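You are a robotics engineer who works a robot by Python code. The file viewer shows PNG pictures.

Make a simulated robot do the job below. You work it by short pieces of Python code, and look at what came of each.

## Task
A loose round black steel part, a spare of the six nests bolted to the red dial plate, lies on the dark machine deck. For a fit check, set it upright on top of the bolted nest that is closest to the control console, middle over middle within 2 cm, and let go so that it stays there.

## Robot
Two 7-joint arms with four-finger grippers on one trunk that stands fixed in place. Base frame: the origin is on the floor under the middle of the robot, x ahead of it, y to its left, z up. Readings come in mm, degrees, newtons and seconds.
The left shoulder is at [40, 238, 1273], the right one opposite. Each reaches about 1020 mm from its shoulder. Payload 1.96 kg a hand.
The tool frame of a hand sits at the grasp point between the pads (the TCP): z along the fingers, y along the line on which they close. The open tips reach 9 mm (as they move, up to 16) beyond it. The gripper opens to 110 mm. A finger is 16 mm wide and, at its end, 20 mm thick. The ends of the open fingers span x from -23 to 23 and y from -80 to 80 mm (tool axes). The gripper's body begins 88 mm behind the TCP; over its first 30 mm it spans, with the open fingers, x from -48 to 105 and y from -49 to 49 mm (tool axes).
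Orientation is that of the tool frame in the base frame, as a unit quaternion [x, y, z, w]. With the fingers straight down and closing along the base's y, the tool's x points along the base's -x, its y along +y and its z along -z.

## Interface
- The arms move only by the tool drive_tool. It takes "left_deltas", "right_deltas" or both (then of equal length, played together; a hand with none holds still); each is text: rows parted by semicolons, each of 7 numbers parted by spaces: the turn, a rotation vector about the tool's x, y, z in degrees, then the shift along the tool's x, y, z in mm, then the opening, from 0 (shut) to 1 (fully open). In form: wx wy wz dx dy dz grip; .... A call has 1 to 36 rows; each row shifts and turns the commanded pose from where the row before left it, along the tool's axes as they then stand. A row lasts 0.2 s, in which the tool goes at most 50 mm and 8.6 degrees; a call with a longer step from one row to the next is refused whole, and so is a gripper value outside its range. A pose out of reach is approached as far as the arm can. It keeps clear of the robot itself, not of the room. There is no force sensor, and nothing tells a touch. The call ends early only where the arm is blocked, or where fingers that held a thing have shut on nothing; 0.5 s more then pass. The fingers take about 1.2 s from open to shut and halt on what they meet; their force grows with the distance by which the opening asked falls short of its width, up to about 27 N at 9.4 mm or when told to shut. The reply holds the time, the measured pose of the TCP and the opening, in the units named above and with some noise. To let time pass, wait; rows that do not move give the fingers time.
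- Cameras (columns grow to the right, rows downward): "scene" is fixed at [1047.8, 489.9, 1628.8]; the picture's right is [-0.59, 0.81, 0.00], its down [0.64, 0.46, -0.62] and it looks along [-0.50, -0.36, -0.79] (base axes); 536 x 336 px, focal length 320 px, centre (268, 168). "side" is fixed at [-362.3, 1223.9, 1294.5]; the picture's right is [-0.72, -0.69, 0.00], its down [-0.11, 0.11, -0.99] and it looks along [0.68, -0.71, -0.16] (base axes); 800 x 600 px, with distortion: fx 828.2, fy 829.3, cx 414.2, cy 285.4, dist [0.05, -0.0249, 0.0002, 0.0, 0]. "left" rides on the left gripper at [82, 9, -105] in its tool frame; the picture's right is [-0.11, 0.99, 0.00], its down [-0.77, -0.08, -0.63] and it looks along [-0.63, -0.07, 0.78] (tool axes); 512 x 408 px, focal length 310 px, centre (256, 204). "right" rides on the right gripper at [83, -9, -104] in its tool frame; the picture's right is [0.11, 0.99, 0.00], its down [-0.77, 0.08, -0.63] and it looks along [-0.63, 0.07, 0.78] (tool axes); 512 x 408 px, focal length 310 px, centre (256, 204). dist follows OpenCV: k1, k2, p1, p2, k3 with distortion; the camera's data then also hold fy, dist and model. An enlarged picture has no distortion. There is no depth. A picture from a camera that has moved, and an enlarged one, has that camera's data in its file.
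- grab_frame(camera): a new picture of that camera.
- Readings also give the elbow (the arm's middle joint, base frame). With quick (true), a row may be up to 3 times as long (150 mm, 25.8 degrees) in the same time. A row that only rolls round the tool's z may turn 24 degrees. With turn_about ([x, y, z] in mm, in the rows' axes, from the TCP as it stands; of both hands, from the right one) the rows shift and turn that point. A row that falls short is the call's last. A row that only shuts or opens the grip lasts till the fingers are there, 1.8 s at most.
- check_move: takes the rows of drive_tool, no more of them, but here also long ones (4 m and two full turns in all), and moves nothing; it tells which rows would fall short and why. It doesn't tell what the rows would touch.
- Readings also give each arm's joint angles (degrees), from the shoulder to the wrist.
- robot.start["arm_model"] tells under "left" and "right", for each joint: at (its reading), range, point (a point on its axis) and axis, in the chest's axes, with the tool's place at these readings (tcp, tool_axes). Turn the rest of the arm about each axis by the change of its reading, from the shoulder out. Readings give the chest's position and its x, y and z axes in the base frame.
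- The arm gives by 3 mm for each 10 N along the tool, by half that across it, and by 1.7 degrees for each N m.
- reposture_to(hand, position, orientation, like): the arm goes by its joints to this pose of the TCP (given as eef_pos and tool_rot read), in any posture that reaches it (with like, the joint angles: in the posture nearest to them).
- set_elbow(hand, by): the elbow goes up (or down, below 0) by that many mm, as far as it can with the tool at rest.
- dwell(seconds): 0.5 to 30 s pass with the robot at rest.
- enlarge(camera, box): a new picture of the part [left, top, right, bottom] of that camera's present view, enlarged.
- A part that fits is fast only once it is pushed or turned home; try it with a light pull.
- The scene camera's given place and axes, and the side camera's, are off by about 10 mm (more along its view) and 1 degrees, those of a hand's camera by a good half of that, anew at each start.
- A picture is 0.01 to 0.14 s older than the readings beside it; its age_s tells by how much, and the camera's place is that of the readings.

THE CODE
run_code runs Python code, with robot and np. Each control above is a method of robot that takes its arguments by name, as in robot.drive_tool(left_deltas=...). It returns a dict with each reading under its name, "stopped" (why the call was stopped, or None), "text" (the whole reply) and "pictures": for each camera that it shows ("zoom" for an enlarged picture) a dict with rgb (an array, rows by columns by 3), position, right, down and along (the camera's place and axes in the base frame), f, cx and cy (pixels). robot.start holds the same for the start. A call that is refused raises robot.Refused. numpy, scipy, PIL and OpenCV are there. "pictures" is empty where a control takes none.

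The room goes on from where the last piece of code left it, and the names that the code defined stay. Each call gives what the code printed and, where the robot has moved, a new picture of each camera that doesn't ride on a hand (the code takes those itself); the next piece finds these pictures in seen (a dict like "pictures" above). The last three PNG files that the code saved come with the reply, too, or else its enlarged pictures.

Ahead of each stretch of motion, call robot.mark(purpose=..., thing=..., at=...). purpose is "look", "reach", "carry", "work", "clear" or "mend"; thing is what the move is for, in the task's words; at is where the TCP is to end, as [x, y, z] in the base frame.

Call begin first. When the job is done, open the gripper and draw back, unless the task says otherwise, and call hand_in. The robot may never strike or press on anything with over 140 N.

Request:
begin()

```text
The code runs in /workdir/runs/start0.
time_s: 0.0
left_eef_pos: [441.1, 288.9, 1239.0]
left_tool_rot: [-0.095, 0.995, -0.001, 0.0]
left_opening: 110.0
left_joint angles: [114.1, 56.5, -87.9, 121.9, -111.5, 126.7, -146.0]
left_elbow: [286.7, 589.9, 1385.2]
right_eef_pos: [506.7, -145.5, 1174.4]
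right_tool_rot: [-0.094, 0.996, 0.0, 0.0]
right_opening: 110.0
right_joint angles: [112.0, 35.9, -98.9, 113.5, -105.2, 105.2, -148.2]
right_elbow: [391.3, -472.4, 1409.7]
chest position: [0.3, 0.5, 1273.3]
chest axes: [[1.0, 0.0, 0.0], [0.0, 1.0, 0.0], [0.0, 0.0, 1.0]]
at 0 s; pictures: scene, side
```

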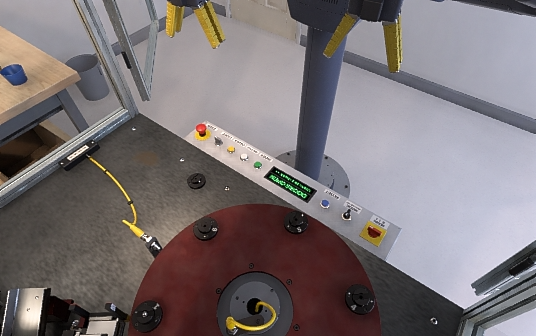

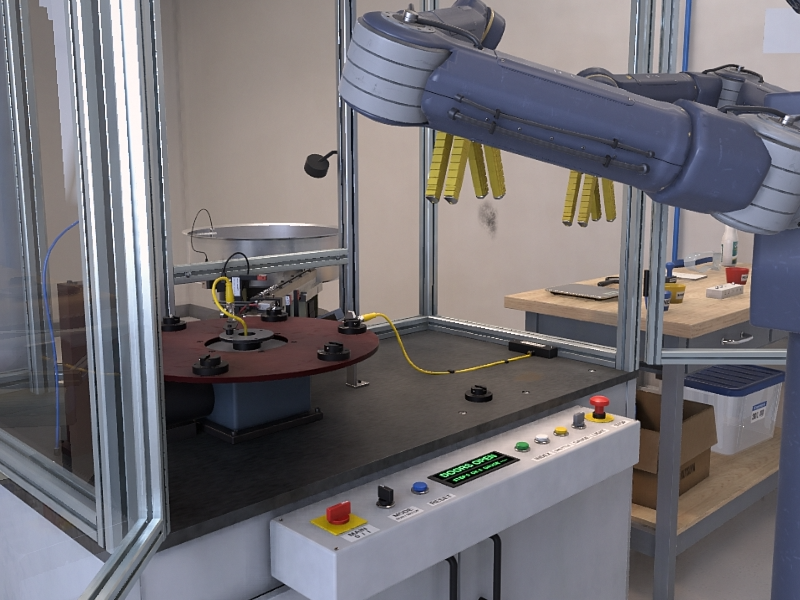

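```python
from PIL import Image
print(robot.start.keys())
for k,v in robot.start['pictures'].items():
    print(k,{a:b for a,b in v.items() if a!='rgb'})
print(robot.start['arm_model'])
Z={}
def zoom(cam,box,name):
    r=robot.enlarge(camera=cam,box=box)
    p=r['pictures']['zoom']; Z[name]=p
    Image.fromarray(p['rgb']).save(name+'.png')
    print(name,p['rgb'].shape,{a:b for a,b in p.items() if a!='rgb'})
    return p
zoom('scene',[166,156,226,206],'a')
zoom('side',[438,364,518,424],'b')
zoom('side',[293,322,373,382],'c')
```

```text
dict_keys(['stopped', 'text', 'time_s', 'left_eef_pos', 'left_tool_rot', 'left_opening', 'left_joint angles', 'left_elbow', 'right_eef_pos', 'right_tool_rot', 'right_opening', 'right_joint angles', 'right_elbow', 'chest position', 'chest axes', 'pictures', 'arm_model'])
scene {'position': array([1047.8,  489.9, 1628.8]), 'right': array([-0.5857,  0.8105,  0.    ]), 'down': array([ 0.6381,  0.4612, -0.6165]), 'along': array([-0.4997, -0.3611, -0.7873]), 'f': 319.8, 'cx': 268.0, 'cy': 168.0, 'age_s': 0.1}
right {'position': array([ 428. , -169.8, 1278.5]), 'right': array([-2.902e-01,  9.570e-01, -3.000e-04]), 'down': array([0.7441, 0.2258, 0.6287]), 'along': array([ 0.6017,  0.1822, -0.7776]), 'f': 310.4, 'cx': 256.0, 'cy': 204.0, 'age_s': 0.083}
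left {'position': array([ 357.5,  283.6, 1342.6]), 'right': array([-0.0822,  0.9967, -0.0018]), 'down': array([0.7749, 0.0652, 0.6286]), 'along': array([ 0.6266,  0.0503, -0.7777]), 'f': 310.4, 'cx': 256.0, 'cy': 204.0, 'age_s': 0.089}
side {'position': array([-362.3, 1223.9, 1294.5]), 'right': array([-0.7227, -0.6911,  0.    ]), 'down': array([-0.1098,  0.1148, -0.9873]), 'along': array([ 0.6823, -0.7136, -0.1589]), 'f': 828.2, 'cx': 414.2, 'cy': 285.4, 'fy': 829.3, 'dist': array([ 0.05  , -0.0249,  0.0002,  0.    ,  0.    ]), 'model': 'radial', 'age_s': 0.095}
{'left': {'at': [114.07, 56.48, -87.85, 121.89, -111.45, 126.66, -145.96], 'range': [[-66.0, 170.0], [-23.0, 147.0], [-147.0, 147.0], [2.0, 144.0], [-164.0, 164.0], [-164.0, 164.0], [-172.0, 172.0]], 'point': [[40.0, 161.1, 0.0], [40.0, 238.3, 0.0], [106.9, 349.0, 29.9], [287.8, 589.0, 112.0], [355.3, 502.9, 146.7], [440.9, 290.6, 193.1], [440.9, 290.5, 138.1]], 'axis': [[0.0, -1.0, 0.0], [-0.4079, 0.0, 0.913], [-0.5042, -0.8337, -0.2252], [0.4361, -0.0207, -0.8997], [-0.3666, 0.9089, -0.1986], [0.3409, 0.7968, 0.4989], [0.0004, 0.0014, 1.0]], 'slides': [False, False, False, False, False, False, False], 'tcp': [440.8, 290.2, -34.7], 'tool_axes': [[-0.9821, -0.1886, 0.0007], [-0.1886, 0.9821, -0.0013], [-0.0004, -0.0014, -1.0]]}, 'right': {'at': [112.05, 35.85, -98.88, 113.46, -105.21, 105.23, -148.23], 'range': [[-66.0, 170.0], [-23.0, 147.0], [-147.0, 147.0], [2.0, 144.0], [-164.0, 164.0], [-164.0, 164.0], [-172.0, 172.0]], 'point': [[40.0, -161.1, 0.0], [40.0, -238.3, 0.0], [139.7, -316.1, 40.4], [392.1, -471.0, 137.1], [449.8, -371.9, 141.5], [507.3, -145.8, 129.1], [507.3, -145.8, 74.1]], 'axis': [[0.0, -1.0, 0.0], [0.3753, 0.0, -0.9269], [0.7513, -0.5857, 0.3042], [-0.2871, 0.1251, 0.9497], [0.2461, 0.9678,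 -0.0531], [-0.5853, 0.6382, -0.5001], [0.0, 0.0001, -1.0]], 'slides': [False, False, False, False, False, False, False], 'tcp': [507.3, -145.8, -98.8], 'tool_axes': [[-0.9824, -0.1866, 0.0], [-0.1866, 0.9824, 0.0001], [0.0, 0.0001, -1.0]]}}
a (336, 536, 3) {'position': array([1047.8,  489.9, 1628.8]), 'right': array([-0.5857,  0.8105,  0.    ]), 'down': array([ 0.6381,  0.4612, -0.6165]), 'along': array([-0.4997, -0.3611, -0.7873]), 'f': 2149.3, 'cx': 751.8, 'cy': 80.6, 'age_s': 0.1}
b (602, 800, 3) {'position': array([-362.3, 1223.9, 1294.5]), 'right': array([-0.7227, -0.6911,  0.    ]), 'down': array([-0.1098,  0.1148, -0.9873]), 'along': array([ 0.6823, -0.7136, -0.1589]), 'f': 8295.0, 'cx': -238.1, 'cy': -784.0, 'age_s': 0.095}
c (602, 800, 3) {'position': array([-362.3, 1223.9, 1294.5]), 'right': array([-0.7227, -0.6911,  0.    ]), 'down': array([-0.1098,  0.1148, -0.9873]), 'along': array([ 0.6823, -0.7136, -0.1589]), 'f': 8295.0, 'cx': 1212.5, 'cy': -364.8, 'age_s': 0.095}
at 0 s; pictures: a.png, b.png, c.png
```

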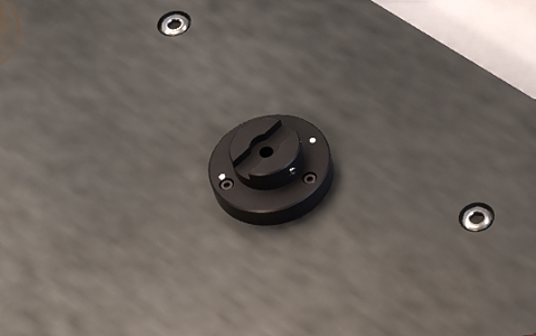

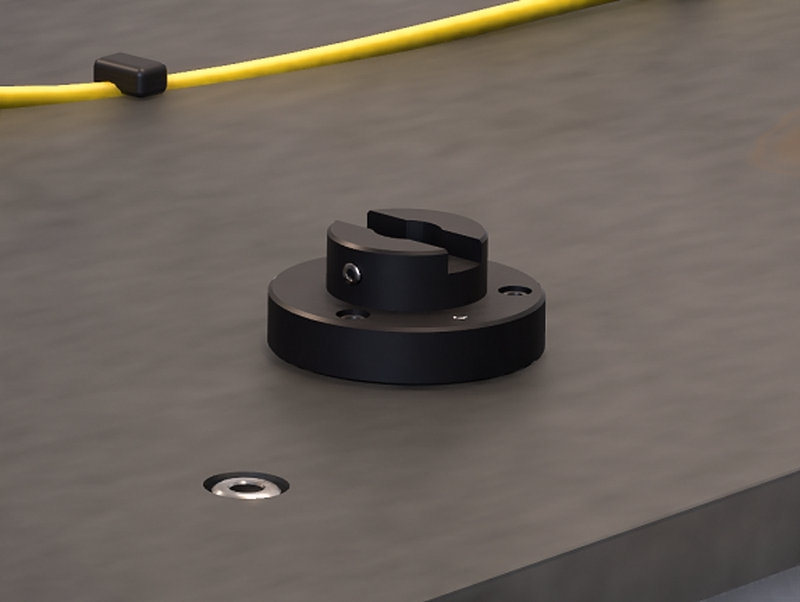

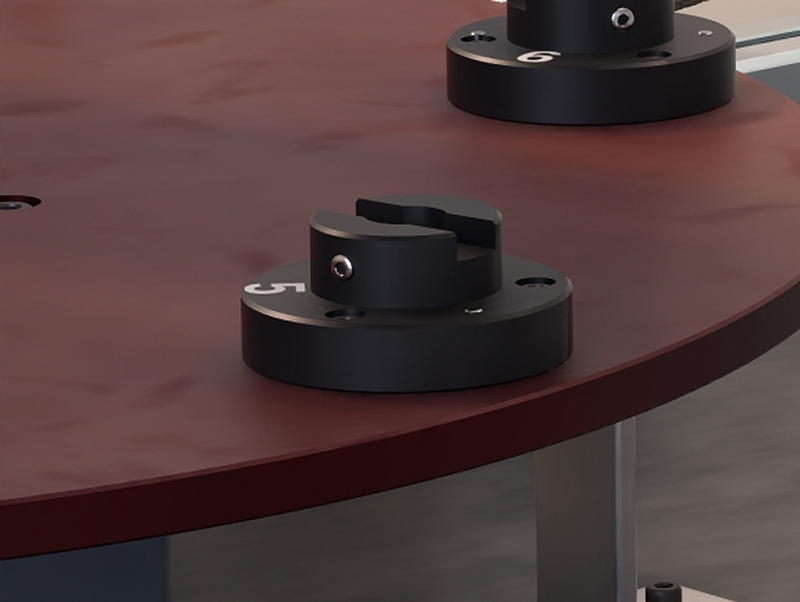

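```python
for c in ['left','right']:
    p=robot.grab_frame(camera=c)['pictures'][c]; Z[c+'0']=p
    Image.fromarray(p['rgb']).resize((1024,816),Image.LANCZOS).save(c+'.png')
zoom('scene',[176,190,386,322],'d')
```

```text
d (336, 536, 3) {'position': array([1047.8,  489.9, 1628.8]), 'right': array([-0.5857,  0.8105,  0.    ]), 'down': array([ 0.6381,  0.4612, -0.6165]), 'along': array([-0.4997, -0.3611, -0.7873]), 'f': 814.1, 'cx': 234.9, 'cy': -56.0, 'age_s': 0.1}
at 0 s; pictures: left.png, right.png, d.png
```

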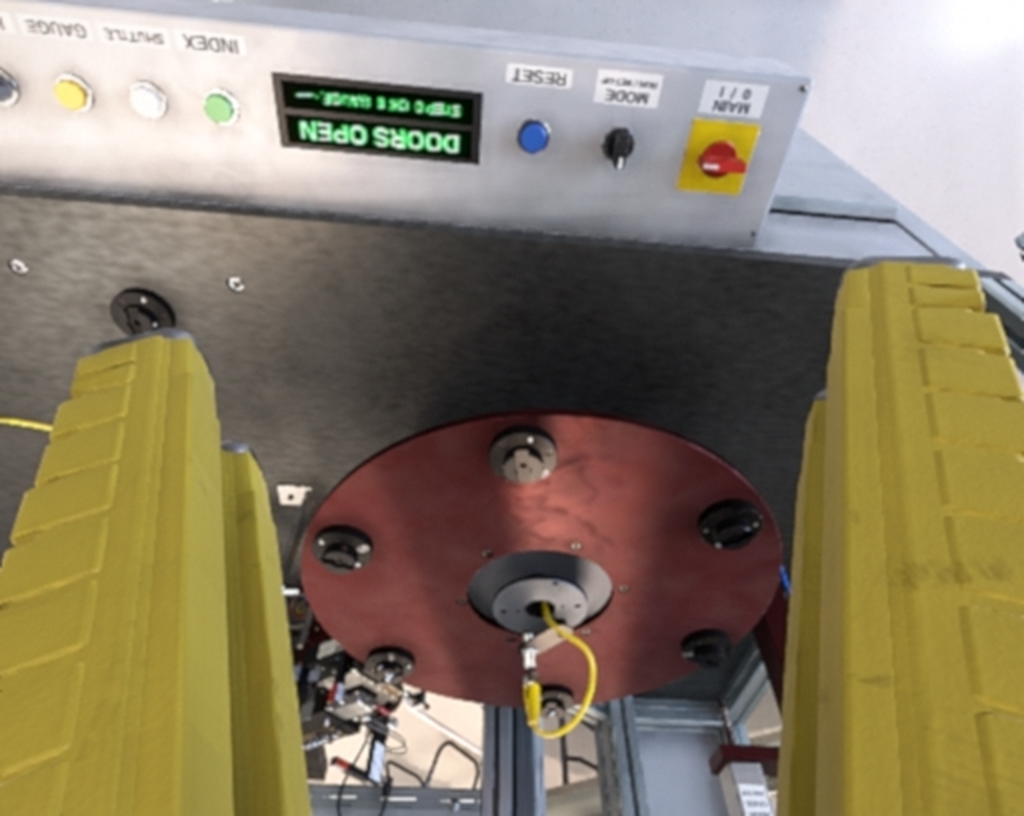

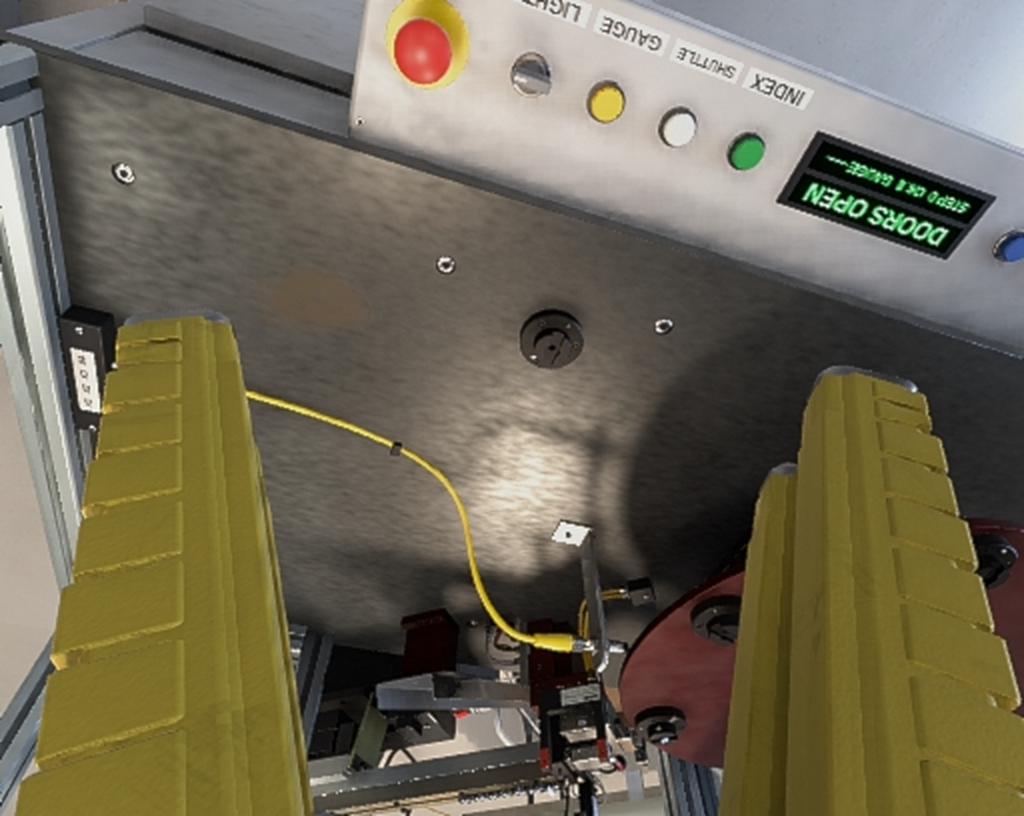

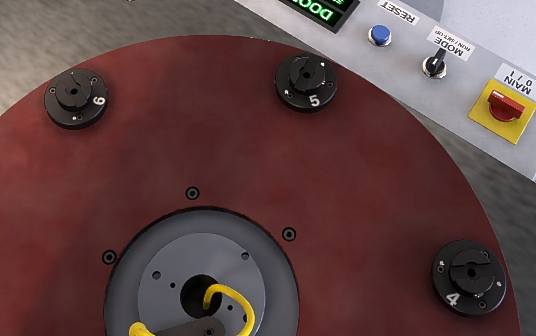

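```python
zoom('scene',[266,203,326,243],'e')
zoom('right',[246,145,306,193],'f')
zoom('left',[232,204,292,252],'g')
```

```text
e (336, 536, 3) {'position': array([1047.8,  489.9, 1628.8]), 'right': array([-0.5857,  0.8105,  0.    ]), 'down': array([ 0.6381,  0.4612, -0.6165]), 'along': array([-0.4997, -0.3611, -0.7873]), 'f': 2686.6, 'cx': 32.8, 'cy': -294.0, 'age_s': 0.1}
f (408, 512, 3) {'position': array([ 428. , -169.8, 1278.5]), 'right': array([-2.902e-01,  9.570e-01, -3.000e-04]), 'down': array([0.7441, 0.2258, 0.6287]), 'along': array([ 0.6017,  0.1822, -0.7776]), 'f': 2638.4, 'cx': 86.0, 'cy': 501.5, 'age_s': 0.083}
g (408, 512, 3) {'position': array([ 357.5,  283.6, 1342.6]), 'right': array([-0.0822,  0.9967, -0.0018]), 'down': array([0.7749, 0.0652, 0.6286]), 'along': array([ 0.6266,  0.0503, -0.7777]), 'f': 2638.4, 'cx': 205.0, 'cy': 0.0, 'age_s': 0.089}
at 0 s; pictures: e.png, f.png, g.png
```

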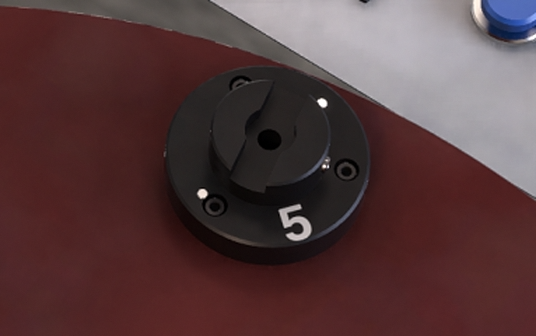

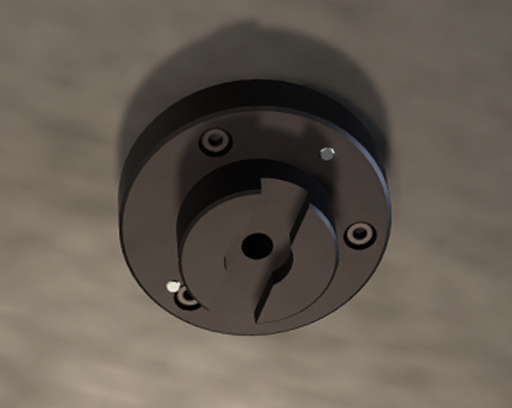

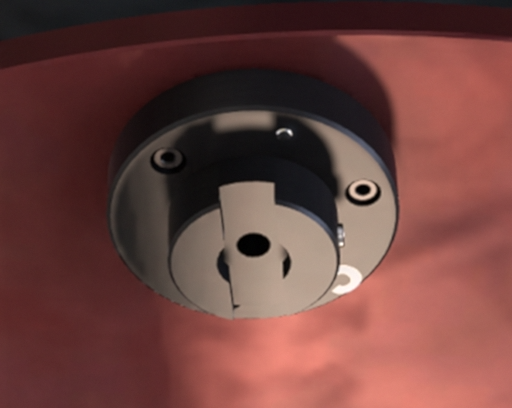

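```python
def ray(p,u,v):
    d=p['along']+p['right']*(u-p['cx'])/p['f']+p['down']*(v-p['cy'])/p.get('fy',p['f'])
    return np.array(p['position'],float),d/np.linalg.norm(d)
def proj(p,X):
    d=np.array(X,float)-p['position']; z=d@p['along']
    return np.stack([p['cx']+p['f']*(d@p['right'])/z,p['cy']+p.get('fy',p['f'])*(d@p['down'])/z],-1)
def tri(obs):
    A=np.zeros((3,3));b=np.zeros(3);R=[]
    for n,u,v in obs:
        o,d=ray(Z[n],u,v);M=np.eye(3)-np.outer(d,d);A+=M;b+=M@o;R.append((o,M))
    X=np.linalg.solve(A,b)
    return X.round(1),[round(float(np.linalg.norm(M@(X-o))),1) for o,M in R]
sp=[('a',264,146),('b',407.5,231),('f',258,256),('left0',70.5,158.5)]
ne=[('e',269.5,133),('c',406,217),('g',254,262)]
for o in (sp,sp[:3],sp[:2],sp[1:3],sp[2:],ne,ne[:2],ne[1:]): print(tri(o))
S=tri(sp)[0];N=tri(ne)[0]
for n,X,w in [('a',S,125),('b',S,279),('f',S,273),('e',N,205),('c',N,331),('g',N,289)]:
    p=Z[n];z=(X-p['position'])@p['along'];print(n,z,w*z/p['f'])
zoom('side',[300,380,660,560],'h')
zoom('scene',[170,105,410,255],'i')
zoom('side',[140,270,420,440],'j')
```

```text
(array([695.4, -51.7, 819.6]), [7.4, 16.0, 12.6, 1.3])
(array([695.1, -52.2, 819.7]), [7.9, 15.5, 12.9])
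(array([688.8, -57.9, 811.1]), [8.8, 8.8])
(array([692.3, -55.7, 824.9]), [13.3, 13.3])
(array([700. , -49.3, 824.2]), [6.0, 6.0])
(array([709.9, 320.9, 971.6]), [8.5, 12.4, 8.5])
(array([704.2, 320.2, 965.3]), [8.8, 8.8])
(array([706.7, 317.2, 974.9]), [9.5, 9.5])
a 1008.7491999999999 58.667310287070194
b 1707.3984800000003 57.42786930922243
f 539.2530399999999 55.797483292904786
e 747.2880899999999 57.021535937616314
c 1427.25167 56.95241745268234
g 511.2167299999999 55.99667789948453
h (602, 800, 3) {'position': array([-362.3, 1223.9, 1294.5]), 'right': array([-0.7227, -0.6911,  0.    ]), 'down': array([-0.1098,  0.1148, -0.9873]), 'along': array([ 0.6823, -0.7136, -0.1589]), 'f': 1847.6, 'cx': 254.1, 'cy': -97.9, 'age_s': 0.095}
i (336, 536, 3) {'position': array([1047.8,  489.9, 1628.8]), 'right': array([-0.5857,  0.8105,  0.    ]), 'down': array([ 0.6381,  0.4612, -0.6165]), 'along': array([-0.4997, -0.3611, -0.7873]), 'f': 714.3, 'cx': 218.9, 'cy': 141.2, 'age_s': 0.1}
j (602, 800, 3) {'position': array([-362.3, 1223.9, 1294.5]), 'right': array([-0.7227, -0.6911,  0.    ]), 'down': array([-0.1098,  0.1148, -0.9873]), 'along': array([ 0.6823, -0.7136, -0.1589]), 'f': 2377.8, 'cx': 783.2, 'cy': 101.5, 'age_s': 0.095}
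at 0 s; pictures: h.png, i.png, j.png
```

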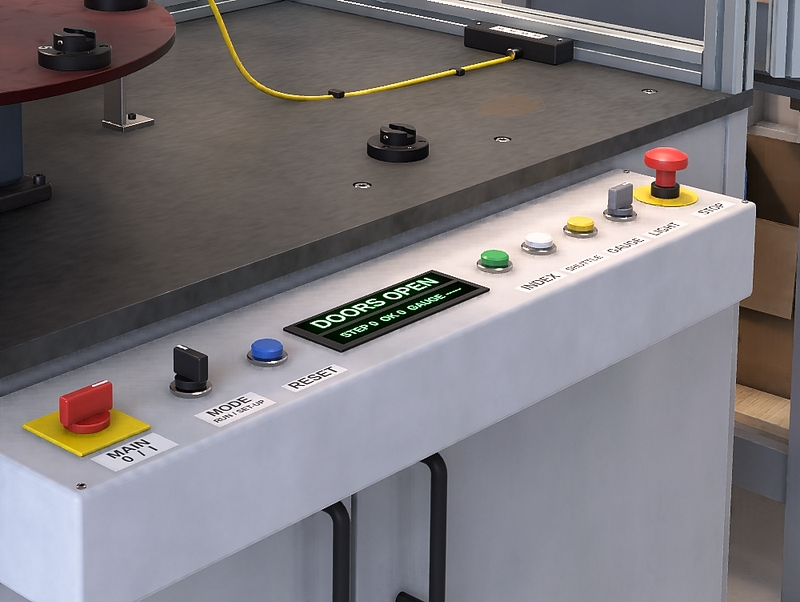

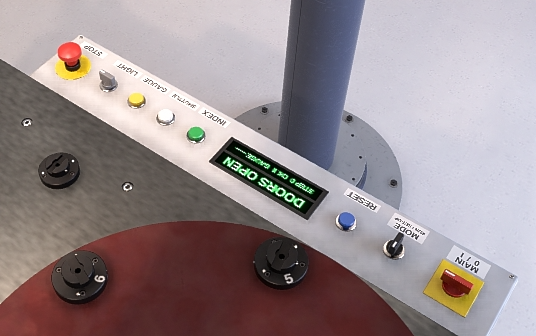

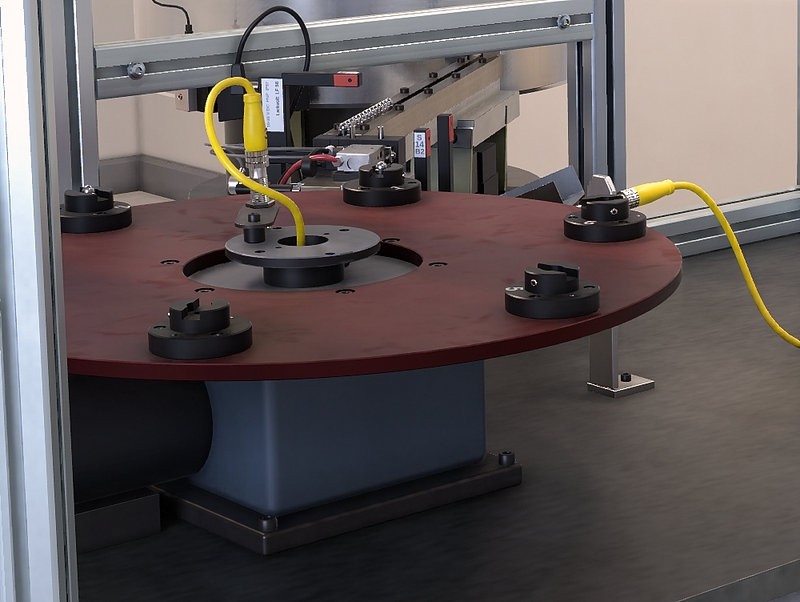

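```python
from scipy.optimize import least_squares
from scipy.spatial.transform import Rotation as Rot
camof={'a':'scene','d':'scene','e':'scene','i':'scene','b':'side','c':'side','h':'side','j':'side','f':'right','right0':'right','g':'left','left0':'left'}
toolR={n:Rot.from_quat(robot.start[c+'_tool_rot']).as_matrix() if c in('left','right') else np.eye(3) for n,c in camof.items()}
def four(h,i,l,r):
    o=[]
    if h:o.append(('h',*h))
    if i:o.append(('i',*i))
    if l:o.append(('left0',l[0]/2,l[1]/2))
    if r:o.append(('right0',r[0]/2,r[1]/2))
    return o
P={'spare':sp[:3],'nest':ne,
'green':four((494,257),(196,133),(220,107),(746,153)),
'white':four((538,239),(166.5,116),(146,101),(679,129)),
'yellow':four((580,222),(136,99),(70,93),(606,103)),
'blue':four((267,346),(347,219),(534,137),(1013,247)),
'b1':four((362,185),(127,187),(236,284),(664,326)),
'b2':four((503,139),(27,122.5),(18,266),(446,264)),
'd1':four((283,328),(307,220),(479,163),(947,259)),
'd2':four((432,270),(209,162),(282,146),(777,201)),
'd3':four((490,289),(232,137),(273,72),(818,131)),
'd4':four((341,351),(329,192),(482,93),(995,196)),
's1':four((81,486),(512,276),(803,89),None),
's2':four((626,171),None,None,(360,121)),
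'b3':four((649,91),None,None,(123,173)),
'n6':[('j',604,199),('d',73,88),('left0',170,278)],
'n4':[('j',199,305),('d',472,268),('left0',368,265.5)],
}
cams=['scene','side','left','right']
def adj(n,x):
    k=cams.index(camof[n]);T=toolR[n];p=dict(Z[n])
    R=Rot.from_rotvec(T@x[6*k:6*k+3],degrees=True).as_matrix()
    for a in('right','down','along'):p[a]=R@p[a]
    p['position']=p['position']+T@x[6*k+3:6*k+6]
    return p
def BA():
    names=list(P)
    def res(x):
        r=[]
        for k,c in enumerate(cams):
            s=1 if k<2 else .55
            r+=list(x[6*k:6*k+3]/(.7*s))+list(x[6*k+3:6*k+6]/(7*s))
        C={n:adj(n,x) for n in camof}
        for j,nm in enumerate(names):
            for n,u,v in P[nm]:
                sg=max(.6,C[n]['f']/1200)
                r+=list((proj(C[n],x[24+3*j:27+3*j])-[u,v])/sg)
        return np.array(r)
    x0=np.r_[np.zeros(24),np.concatenate([tri(P[n])[0] for n in names])]
    s=least_squares(res,x0,loss='soft_l1');x=s.x
    cov=np.linalg.inv(s.jac.T@s.jac);sd=np.sqrt(np.diag(cov))
    print(x[:24].reshape(4,6).round(2),'rms',np.sqrt(np.mean(s.fun[24:]**2)),np.abs(s.fun[24:]).max())
    for j,nm in enumerate(names):print(nm,x[24+3*j:27+3*j].round(1),sd[24+3*j:27+3*j].round(1))
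    return x,{nm:x[24+3*j:27+3*j] for j,nm in enumerate(names)}
xb,W=BA()
```

```text
[[-0.59 -0.14  0.08 -0.07  3.26  0.28]
 [-0.15 -0.09  0.66  4.53 -0.19  0.89]
 [-0.2  -0.34  0.01 -1.1   1.15  4.09]
 [-0.28  0.32 -0.1   2.9  -1.9  -3.18]] rms 0.6178253217658413 3.4944463260376324
spare [702.  -48.3 825. ] [4.5 4.2 5.4]
nest [717.7 325.  976. ] [4.  3.5 4.4]
green [513.2  51.7 773.1] [4.2 4.  5.4]
white [512.7  -7.7 773.6] [4.3 4.1 5.5]
yellow [512.2 -69.2 773.4] [4.3 4.2 5.7]
blue [514.9 317.7 774.3] [4.2 3.8 5. ]
b1 [664.   45.3 800.1] [4.4 4.  5.4]
b2 [ 661.8 -155.7  799.9] [4.6 4.5 5.8]
d1 [543.4 271.8 767.3] [4.2 3.9 5.1]
d2 [541.9  98.  767.2] [4.3 4.  5.4]
d3 [483.2  98.8 767.2] [4.2 3.9 5.3]
d4 [484.9 271.9 766.6] [4.2 3.8 5.1]
s1 [459.8 539.3 766.5] [4.3 4.1 4.9]
s2 [ 580.9 -245.4  765.8] [4.8 5.  6.5]
b3 [ 660.1 -407.7  799.3] [5.6 6.4 7.3]
n6 [851.2 162.7 973.5] [4.3 3.8 5.1]
n4 [785.2 523.4 973.6] [4.3 3.9 4.8]
at 0 s; pictures: none, as the robot has not moved
```

```python
zoom('side',[400,100,640,240],'k')
zoom('scene',[300,0,430,85],'l')
def pose(r,h='left'):return np.array(r[h+'_eef_pos'],float),Rot.from_quat(r[h+'_tool_rot'])
def Rdown(yaw):return Rot.from_euler('z',yaw,degrees=True)*Rot.from_quat([0,1,0,0])
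def rows(p0,R0,wps):
    out=[];p,R=np.array(p0,float),R0
    for q,Q,g in wps:
        w=(R.inv()*Q).as_rotvec(degrees=True);d=R.inv().apply(np.array(q,float)-p)
        out.append(' '.join(f'{v:.3f}' for v in [*w,*d,g]));p,R=np.array(q,float),Q
    return '; '.join(out)
p0,R0=pose(robot.start)
print((R0*Rdown(0).inv()).as_euler('xyz',degrees=True))
for yaw in (10,0,-20,-35):
    r=robot.check_move(left_deltas=rows(p0,R0,[([660,40,1030],Rdown(yaw),1),([702,-48,900],Rdown(yaw),.8),([702,-48,818],Rdown(yaw),.8),([702,-48,900],Rdown(yaw),.5),([705,100,1040],Rdown(yaw),.5),([718,325,1040],Rdown(yaw),.5),([718,325,994],Rdown(yaw),.5)]))
    print(yaw,r['text'])
```

```text
k (602, 800, 3) {'position': array([-362.3, 1223.9, 1294.5]), 'right': array([-0.7227, -0.6911,  0.    ]), 'down': array([-0.1098,  0.1148, -0.9873]), 'along': array([ 0.6823, -0.7136, -0.1589]), 'f': 2770.8, 'cx': 47.3, 'cy': 685.3, 'age_s': 0.095}
l (336, 536, 3) {'position': array([1047.8,  489.9, 1628.8]), 'right': array([-0.5857,  0.8105,  0.    ]), 'down': array([ 0.6381,  0.4612, -0.6165]), 'along': array([-0.4997, -0.3611, -0.7873]), 'f': 1264.3, 'cx': -115.4, 'cy': 664.1, 'age_s': 0.1}
[-1.14126985e-01  1.08965390e-02  1.09078269e+01]
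10 every row is in reach
0 left hand would fall short: row 6, 7 (row 6: joint 7 at its end (1 is at the shoulder); short by 25.0 mm and 0.0 degrees; another posture of the arm reaches the last pose)
-20 left hand would fall short: row 5, 6, 7 (row 5: joint 7 at its end (1 is at the shoulder); short by 46.0 mm and 0.0 degrees; another posture of the arm reaches the last pose)
-35 left hand would fall short: row 1, 2, 3, 4, 5, 6, 7 (row 1: joint 7 at its end (1 is at the shoulder); short by 36.0 mm and 4.0 degrees; another posture of the arm reaches the last pose)
at 0 s; pictures: scene, side, k.png, l.png
```

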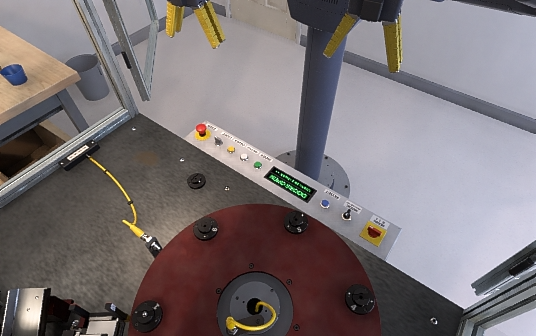

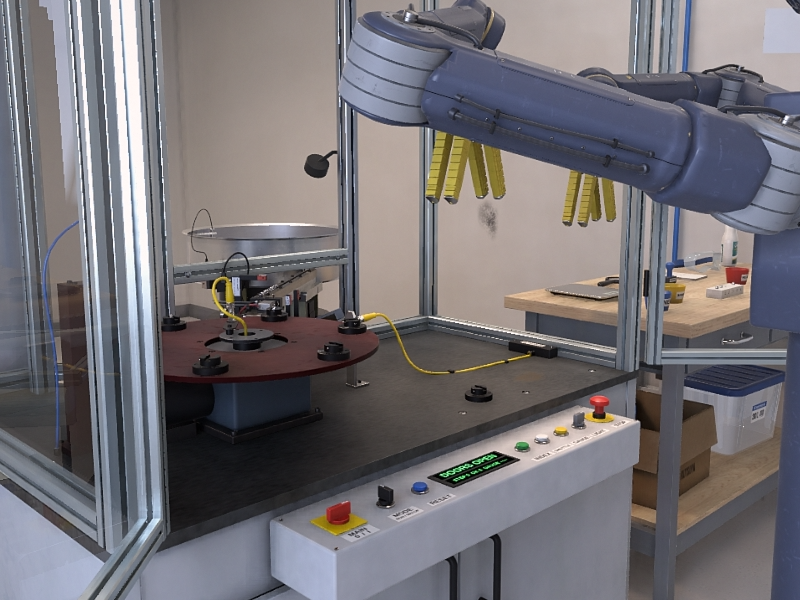

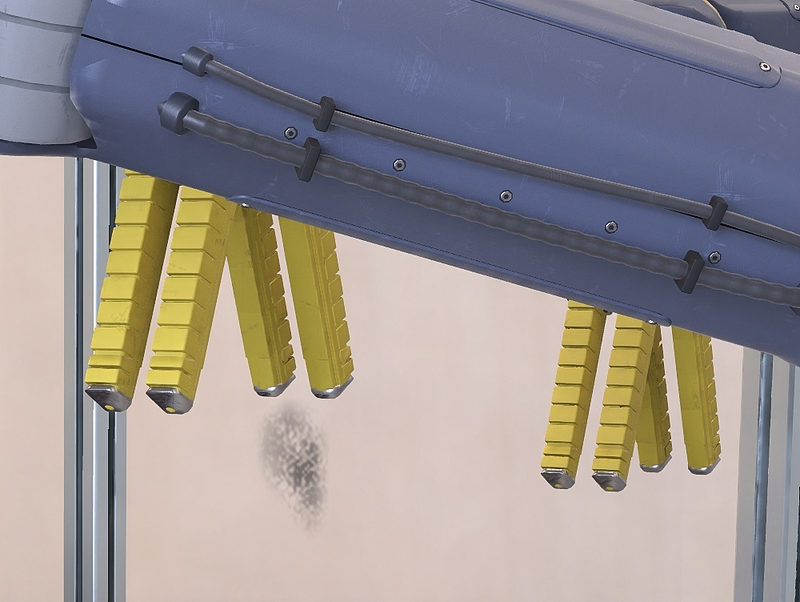

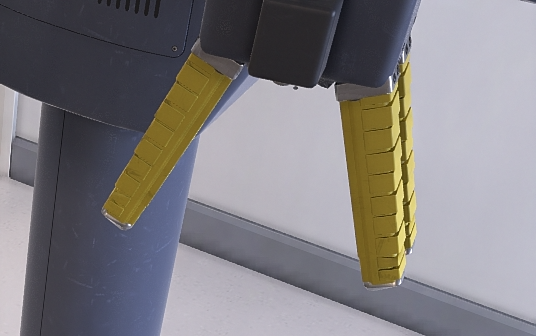

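```python
zoom('side',[416,150,516,225],'k')
zoom('scene',[315,25,365,65],'l')
zoom('scene',[370,40,420,80],'m')
ps=adj('j',xb); pk=dict(ps); pk.update({a:Z['k'][a] for a in('f','cx','cy')})
for t in [(15,55,0),(15,70,9),(-15,70,9),(15,-70,9),(-15,-70,9),(23,-55,0),(7,-55,0),(23,-80,0),(23,80,0),(23,55,0)]:
    print(t,proj(pk,p0+R0.apply(t)).round())
```

```text
k (602, 800, 3) {'position': array([-362.3, 1223.9, 1294.5]), 'right': array([-0.7227, -0.6911,  0.    ]), 'down': array([-0.1098,  0.1148, -0.9873]), 'along': array([ 0.6823, -0.7136, -0.1589]), 'f': 6633.2, 'cx': -14.8, 'cy': 1083.0, 'age_s': 0.095}
l (336, 536, 3) {'position': array([1047.8,  489.9, 1628.8]), 'right': array([-0.5857,  0.8105,  0.    ]), 'down': array([ 0.6381,  0.4612, -0.6165]), 'along': array([-0.4997, -0.3611, -0.7873]), 'f': 2686.6, 'cx': -336.8, 'cy': 1201.2, 'age_s': 0.1}
m (336, 536, 3) {'position': array([1047.8,  489.9, 1628.8]), 'right': array([-0.5857,  0.8105,  0.    ]), 'down': array([ 0.6381,  0.4612, -0.6165]), 'along': array([-0.4997, -0.3611, -0.7873]), 'f': 2686.6, 'cx': -798.8, 'cy': 1075.2, 'age_s': 0.1}
(15, 55, 0) [354. 362.]
(15, 70, 9) [311. 417.]
(-15, 70, 9) [164. 412.]
(15, -70, 9) [684. 381.]
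(-15, -70, 9) [546. 377.]
(23, -55, 0) [685. 338.]
(7, -55, 0) [610. 336.]
(23, -80, 0) [746. 333.]
(23, 80, 0) [321. 369.]
(23, 55, 0) [394. 363.]
at 0 s; pictures: k.png, l.png, m.png
```

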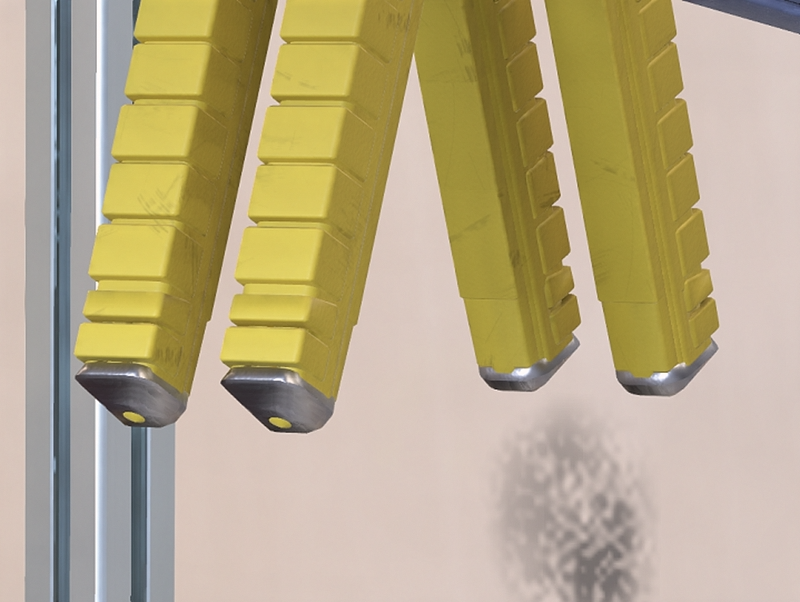

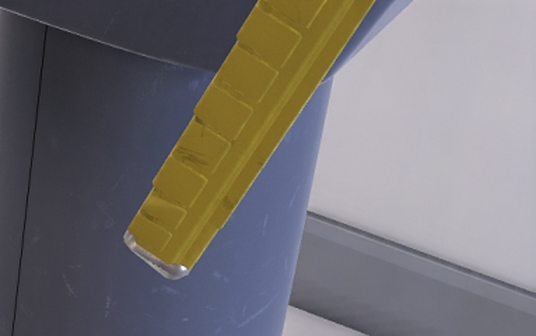

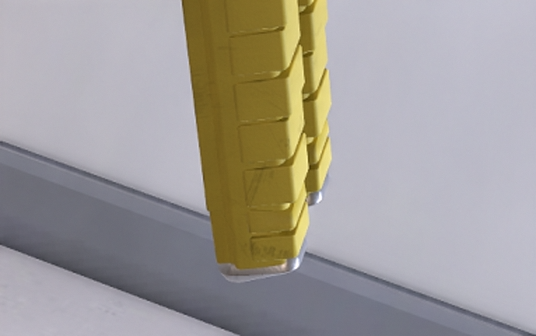

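```python
from scipy.spatial.transform import Slerp
from math import comb
def bez(C,n=400):
    C=np.array(C,float);t=np.linspace(0,1,n)[:,None];k=len(C)-1
    return sum(comb(k,i)*t**i*(1-t)**(k-i)*C[i] for i in range(k+1))
def path(C,Ra,Rb,ga,gb,n,ramp=.3):
    B=bez(C);s=np.r_[0,np.cumsum(np.linalg.norm(np.diff(B,axis=0),axis=1))]
    t=(np.arange(n)+.5)/n;v=np.sin(np.pi/2*np.minimum(1,np.minimum(t,1-t)/ramp));u=np.cumsum(v)/v.sum();u[-1]=1
    sl=Slerp([0,1],Rot.concatenate([Ra,Rb]))
    print('len',s[-1],'max step',s[-1]*v.max()/v.sum())
    return [(np.array([np.interp(a*s[-1],s,B[:,k]) for k in range(3)]),sl(min(a,1)),ga+(gb-ga)*a) for a in u]
RG=Rdown(15)
H=np.array([702,-48,875.])
wp=path([p0,[690,-33,1000],H],R0,RG,1,.75,17)
rs=rows(p0,R0,wp)
c=robot.check_move(left_deltas=rs);print(c['text'])
if 'every row' in c['text']:
    robot.mark(purpose='reach',thing='loose round black steel part (spare nest)',at=[702,-48,818])
    r=robot.drive_tool(left_deltas=rs);print(r['text'],r['stopped'])
    p=robot.grab_frame(camera='left')['pictures']['left'];Z['left1']=p
    Image.fromarray(p['rgb']).resize((1024,816),Image.LANCZOS).save('left.png')
    print(proj(p,W['spare']))
```

```text
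len 571.0397978270652 max step 42.87568886062174
every row is in reach
time_s: 3.9
left_eef_pos: [701.6, -46.0, 873.8]
left_tool_rot: [-0.132, 0.991, 0.001, -0.002]
left_opening: 84.4
left_joint angles: [77.2, -1.0, -94.3, 50.0, -125.6, 94.4, -141.2]
left_elbow: [471.7, 194.7, 1172.1]
right_eef_pos: [506.7, -145.6, 1174.3]
right_tool_rot: [-0.094, 0.996, 0.0, 0.0]
right_opening: 110.0
right_joint angles: [112.1, 35.8, -98.9, 113.5, -105.2, 105.2, -148.2]
right_elbow: [391.3, -472.4, 1409.7]
left joints allow a turn about the tool's z of: [30.0, -320.0]
chest position: [0.4, 0.4, 1273.3]
chest axes: [[1.0, 0.0, -0.0001], [0.0, 1.0, 0.0001], [0.0001, -0.0001, 1.0]] None
[254.72917769 146.21647966]
at 4 s; pictures: scene, side, left.png
```

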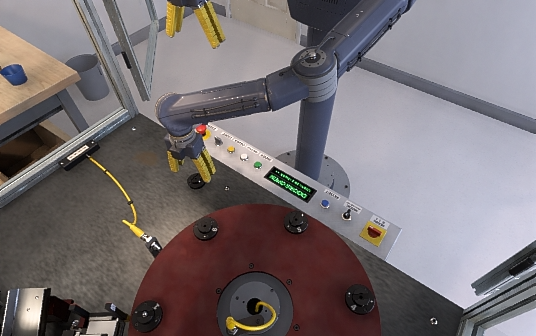

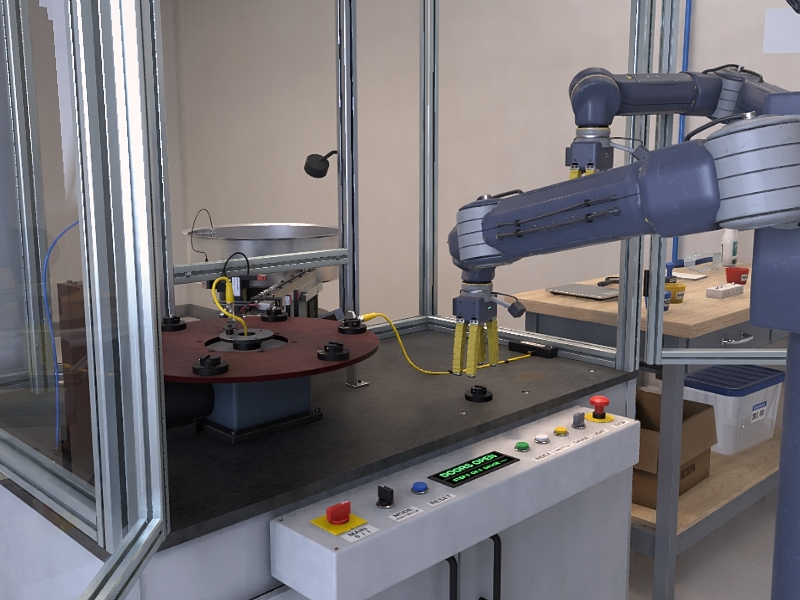

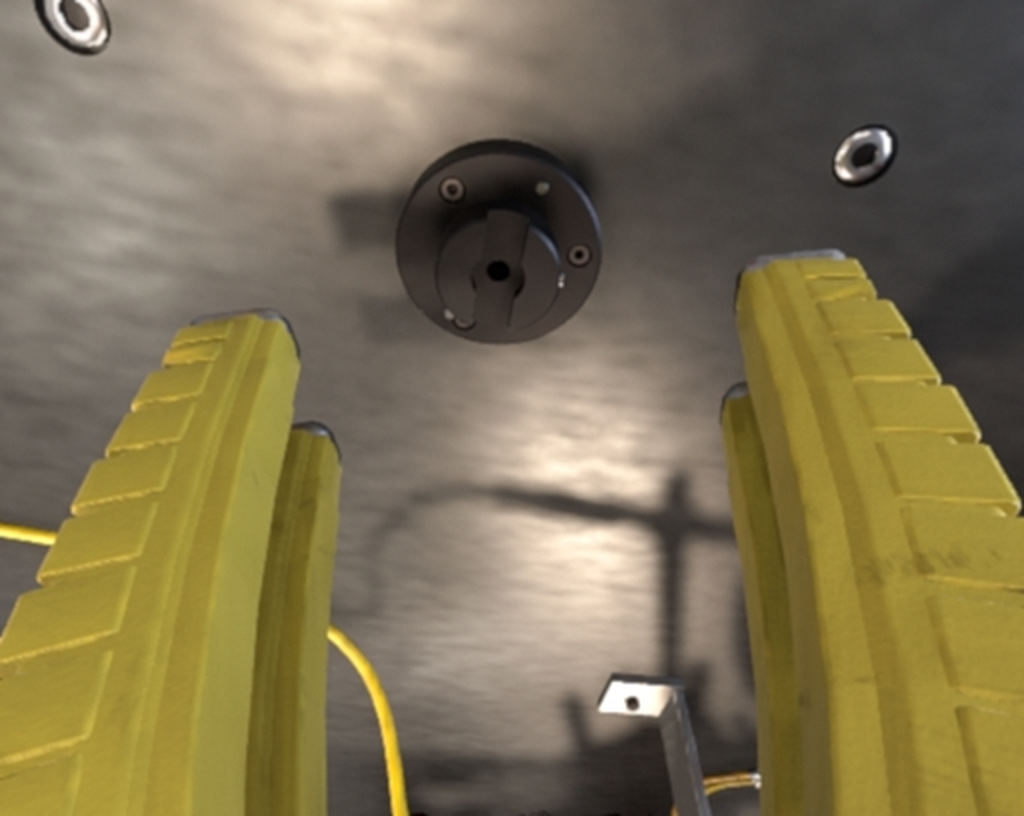

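```python
r1=r
p1,R1=pose(r1)
zoom('left',[185,65,315,175],'n')
zoom('side',[426,335,530,413],'o')
zoom('scene',[160,145,230,195],'q')
for n in('left1','n'):camof[n]='left';toolR[n]=R1.as_matrix()
camof['o']='side';toolR['o']=np.eye(3);camof['q']='scene';toolR['q']=np.eye(3)
for n in 'oq':
  for t in [(15,48,14),(-15,48,14),(15,-48,14),(-15,-48,14)]:
    print(n,t,proj(adj(n,xb),p1+R1.apply(t)).round())
print(robot.grab_frame(camera='left')['text'])
```

```text
n (408, 512, 3) {'position': array([620.2, -60.8, 978.8]), 'right': array([-0.1569,  0.9876,  0.0012]), 'down': array([0.7696, 0.1215, 0.6268]), 'along': array([ 0.6189,  0.0993, -0.7792]), 'f': 1151.3, 'cx': 278.3, 'cy': 515.6, 'age_s': 0.086}
o (602, 800, 3) {'position': array([-362.3, 1223.9, 1294.5]), 'right': array([-0.7227, -0.6911,  0.    ]), 'down': array([-0.1098,  0.1148, -0.9873]), 'along': array([ 0.6823, -0.7136, -0.1589]), 'f': 6377.7, 'cx': -90.7, 'cy': -379.5, 'age_s': 0.092}
q (336, 536, 3) {'position': array([1047.8,  489.9, 1628.8]), 'right': array([-0.5857,  0.8105,  0.    ]), 'down': array([ 0.6381,  0.4612, -0.6165]), 'along': array([-0.4997, -0.3611, -0.7873]), 'f': 2149.3, 'cx': 758.6, 'cy': 154.6, 'age_s': 0.096}
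o (15, 48, 14) [375. 321.]
o (-15, 48, 14) [270. 306.]
o (15, -48, 14) [525. 240.]
o (-15, -48, 14) [425. 227.]
q (15, 48, 14) [371. 181.]
q (-15, 48, 14) [340. 231.]
q (15, -48, 14) [185. 124.]
q (-15, -48, 14) [152. 172.]
taken
at 4 s; pictures: n.png, o.png, q.png
```

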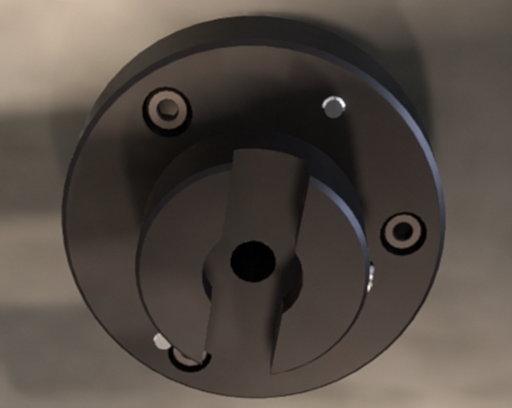

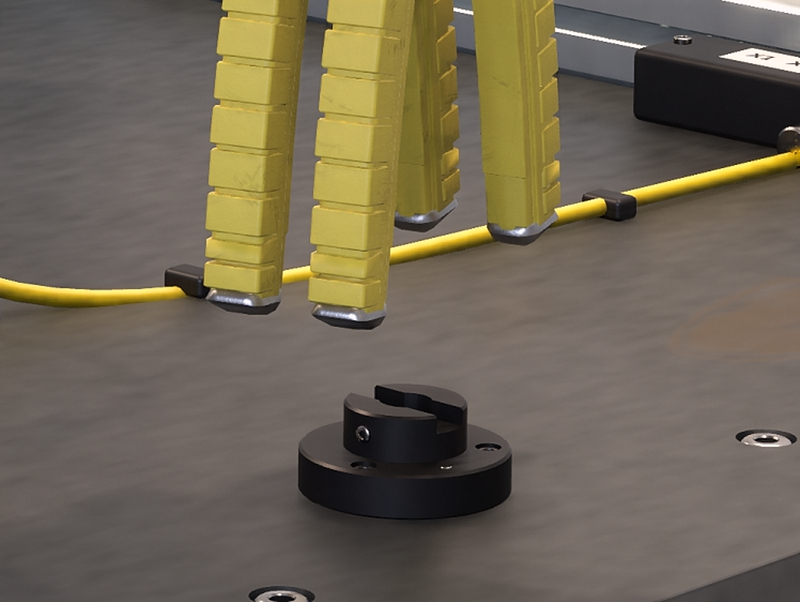

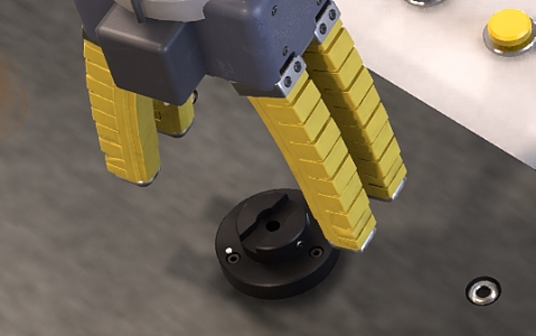

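```python
camof['k']='side';toolR['k']=np.eye(3)
P['spare']=sp[:3]+[('n',253,274)]
P['hole']=[('a',266,152),('f',257.5,246),('n',253,261.5)]
P['pin']=[('a',312.5,140),('f',327.5,153.5),('n',333.5,106.5),('b',460,315)]
P['sc']=[('a',309.5,178.5),('f',359.5,235.5),('n',403,233),('b',352,314.5)]
P['sc2']=[('f',215.5,142),('n',167.5,111.5),('b',515,290.5)]
P['b1']=P['b1'][:4]+[('left1',432.3,77.5)]
P['b2']=P['b2'][:4]+[('left1',37.5,8.5)]
KN=[('o',p1+R1.apply([0,0,13.5]),(384.5,277.5),(4,6)),('k',p0+R0.apply([0,0,9]),(400,411),(6,6)),('q',p1+R1.apply([0,0,11]),(262,181),(4,5))]
def BA():
    names=list(P)
    def res(x):
        r=[]
        for k,c in enumerate(cams):
            s=1 if k<2 else .55
            r+=list(x[6*k:6*k+3]/(.7*s))+list(x[6*k+3:6*k+6]/(7*s))
        C={n:adj(n,x) for n in camof}
        for j,nm in enumerate(names):
            for n,u,v in P[nm]:
                sg=max(.6,C[n]['f']/1200)
                r+=list((proj(C[n],x[24+3*j:27+3*j])-[u,v])/sg)
        for n,X,uv,sg in KN:r+=list((proj(C[n],X)-uv)/sg)
        return np.array(r)
    x0=np.r_[np.zeros(24),np.concatenate([tri(P[n])[0] for n in names])]
    s=least_squares(res,x0,loss='soft_l1');x=s.x
    cov=np.linalg.inv(s.jac.T@s.jac);sd=np.sqrt(np.diag(cov))
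    print(x[:24].reshape(4,6).round(2),'rms',np.sqrt(np.mean(s.fun[24:]**2)),np.abs(s.fun[24:]).max(),s.fun[-2*len(KN):].round(1))
    for j,nm in enumerate(names):print(nm,x[24+3*j:27+3*j].round(1),sd[24+3*j:27+3*j].round(1))
    return x,{nm:x[24+3*j:27+3*j] for j,nm in enumerate(names)}
xb,W=BA()
import cv2
def overlay(n,tops,fn,dims=((16,0),(16,-12.5),(28,-12.5),(28,-25))):
    p=adj(n,xb);im=p['rgb'].copy();a=np.linspace(0,2*np.pi,60)
    for T in tops:
      for rad,dz in dims:
        for u,v in proj(p,T+np.c_[rad*np.cos(a),rad*np.sin(a),dz+0*a]):cv2.circle(im,(int(u),int(v)),1,(0,255,0),-1)
    Image.fromarray(im).save(fn)
overlay('b',[W['spare']],'ob.png');overlay('n',[W['spare']],'on.png');overlay('c',[W['nest']],'oc.png')
```

```text
[[-0.71 -0.17 -0.08 -3.58 -1.22 -1.1 ]
 [-0.05 -0.26  0.61  1.82 -4.12  2.33]
 [-0.02  0.02  0.31 -3.5   0.14  3.46]
 [-0.33  0.47  0.05  4.48 -3.99 -3.32]] rms 0.6410205272945804 3.4075240600291563 [-0.3  0.5  0.8 -0.5 -0.3  0.5]
spare [698.5 -51.7 827.1] [1.4 1.5 1.6]
nest [715.4 320.8 977.6] [1.8 1.6 1.8]
green [510.9  48.4 775.3] [1.6 1.8 1.8]
white [510.1 -10.8 775.9] [1.5 1.8 1.8]
yellow [509.4 -72.1 775.8] [1.5 1.8 1.9]
blue [513.5 313.6 776.5] [1.9 1.8 1.9]
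b1 [660.3  42.1 802.5] [1.5 1.6 1.5]
b2 [ 658.8 -158.7  802.5] [1.5 1.7 1.9]
d1 [541.6 267.8 769.5] [1.8 1.8 1.8]
d2 [539.6  94.6 769.4] [1.6 1.7 1.7]
d3 [481.2  95.5 769.4] [1.6 1.8 1.7]
d4 [483.4 268.1 768.7] [1.8 1.8 1.8]
s1 [459.6 534.4 768.4] [2.4 2.  2.2]
s2 [ 577.3 -247.5  768. ] [1.9 2.1 2.5]
b3 [ 655.6 -408.9  801.7] [2.5 3.1 3.1]
n6 [848.1 159.1 976.2] [1.7 1.8 2.5]
n4 [783.9 517.9 976.2] [2.5 1.8 2.9]
hole [698.6 -51.7 822.9] [1.4 1.5 1.7]
pin [677.5 -43.5 815.5] [1.4 1.5 1.6]
sc [694.7 -29.7 814.8] [1.4 1.5 1.6]
sc2 [681.7 -66.2 815.2] [1.5 1.5 1.9]
at 4 s; pictures: ob.png, on.png, oc.png
```

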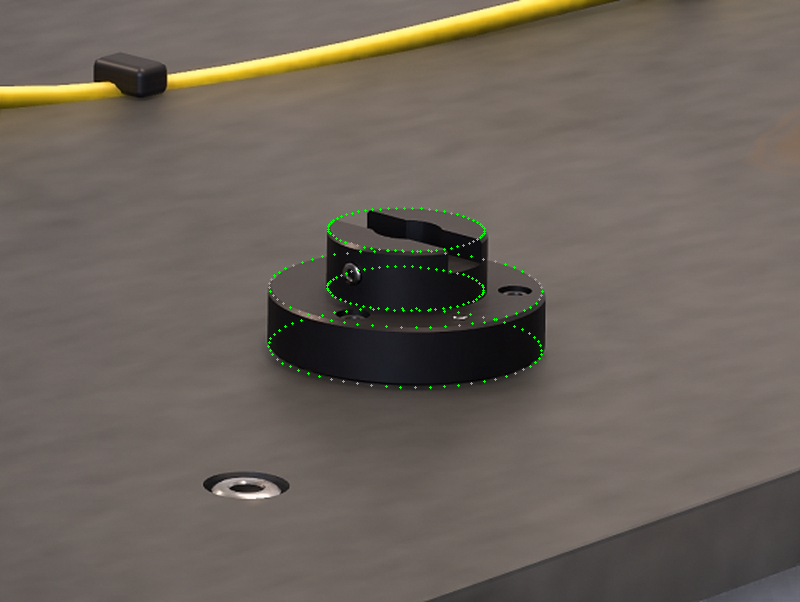

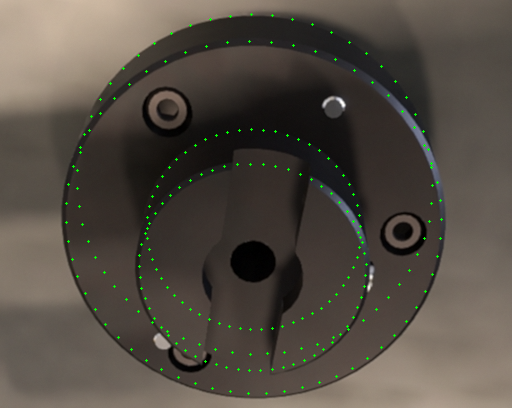

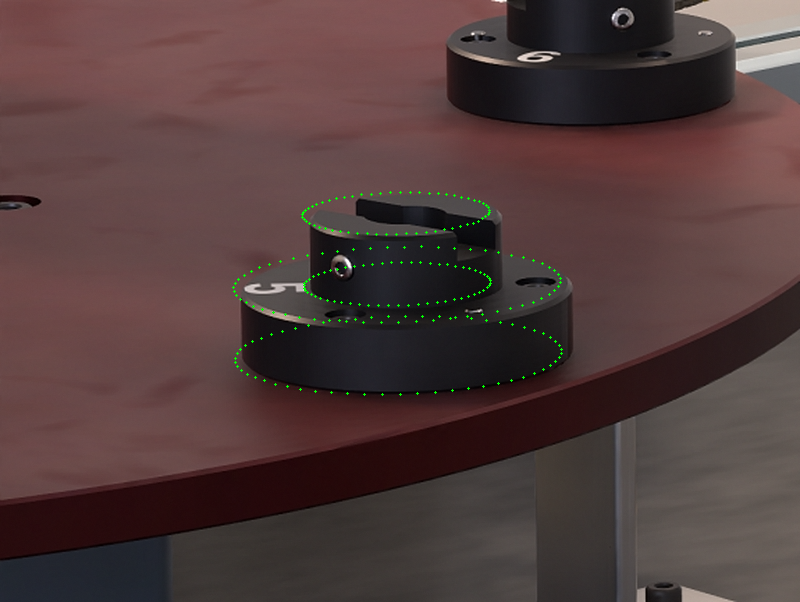

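```python
G=np.array([698.5,-51.7,820.])
wp=path([p1,[G[0],G[1],850],G],R1,RG,.75,.68,6,ramp=.4)
robot.mark(purpose='reach',thing='loose round black steel part (spare nest)',at=G.tolist())
r2=robot.drive_tool(left_deltas=rows(p1,R1,wp));print(r2['text'],r2['stopped'])
p2,R2=pose(r2)
p=robot.grab_frame(camera='left')['pictures']['left'];Z['left2']=p
Image.fromarray(p['rgb']).resize((1024,816),Image.LANCZOS).save('left.png')
zoom('side',[426,350,530,428],'s')
zoom('right',[216,125,336,221],'t')
```

```text
len 54.34909922647642 max step 12.622246752500839
time_s: 5.6
left_eef_pos: [698.0, -51.5, 820.4]
left_tool_rot: [-0.127, 0.992, -0.001, 0.001]
left_opening: 75.3
left_joint angles: [72.9, -3.3, -94.9, 44.5, -125.8, 89.4, -141.9]
left_elbow: [459.7, 181.8, 1140.4]
right_eef_pos: [506.7, -145.5, 1174.4]
right_tool_rot: [-0.094, 0.996, 0.0, 0.0]
right_opening: 110.0
right_joint angles: [112.1, 35.8, -98.9, 113.5, -105.2, 105.2, -148.2]
right_elbow: [391.3, -472.4, 1409.7]
left joints allow a turn about the tool's z of: [30.0, -320.0]
chest position: [0.3, 0.5, 1273.3]
chest axes: [[1.0, 0.0, 0.0], [0.0, 1.0, 0.0], [0.0, 0.0, 1.0]] None
s (602, 800, 3) {'position': array([-362.3, 1223.9, 1294.5]), 'right': array([-0.7227, -0.6911,  0.    ]), 'down': array([-0.1098,  0.1148, -0.9873]), 'along': array([ 0.6823, -0.7136, -0.1589]), 'f': 6377.7, 'cx': -90.7, 'cy': -494.8, 'age_s': 0.1}
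t (408, 512, 3) {'position': array([ 428. , -169.8, 1278.6]), 'right': array([-2.902e-01,  9.570e-01, -4.000e-04]), 'down': array([0.7441, 0.2259, 0.6288]), 'along': array([ 0.6017,  0.1822, -0.7776]), 'f': 1319.2, 'cx': 171.0, 'cy': 335.8, 'age_s': 0.088}
at 6 s; pictures: scene, side, left.png, s.png, t.png
```

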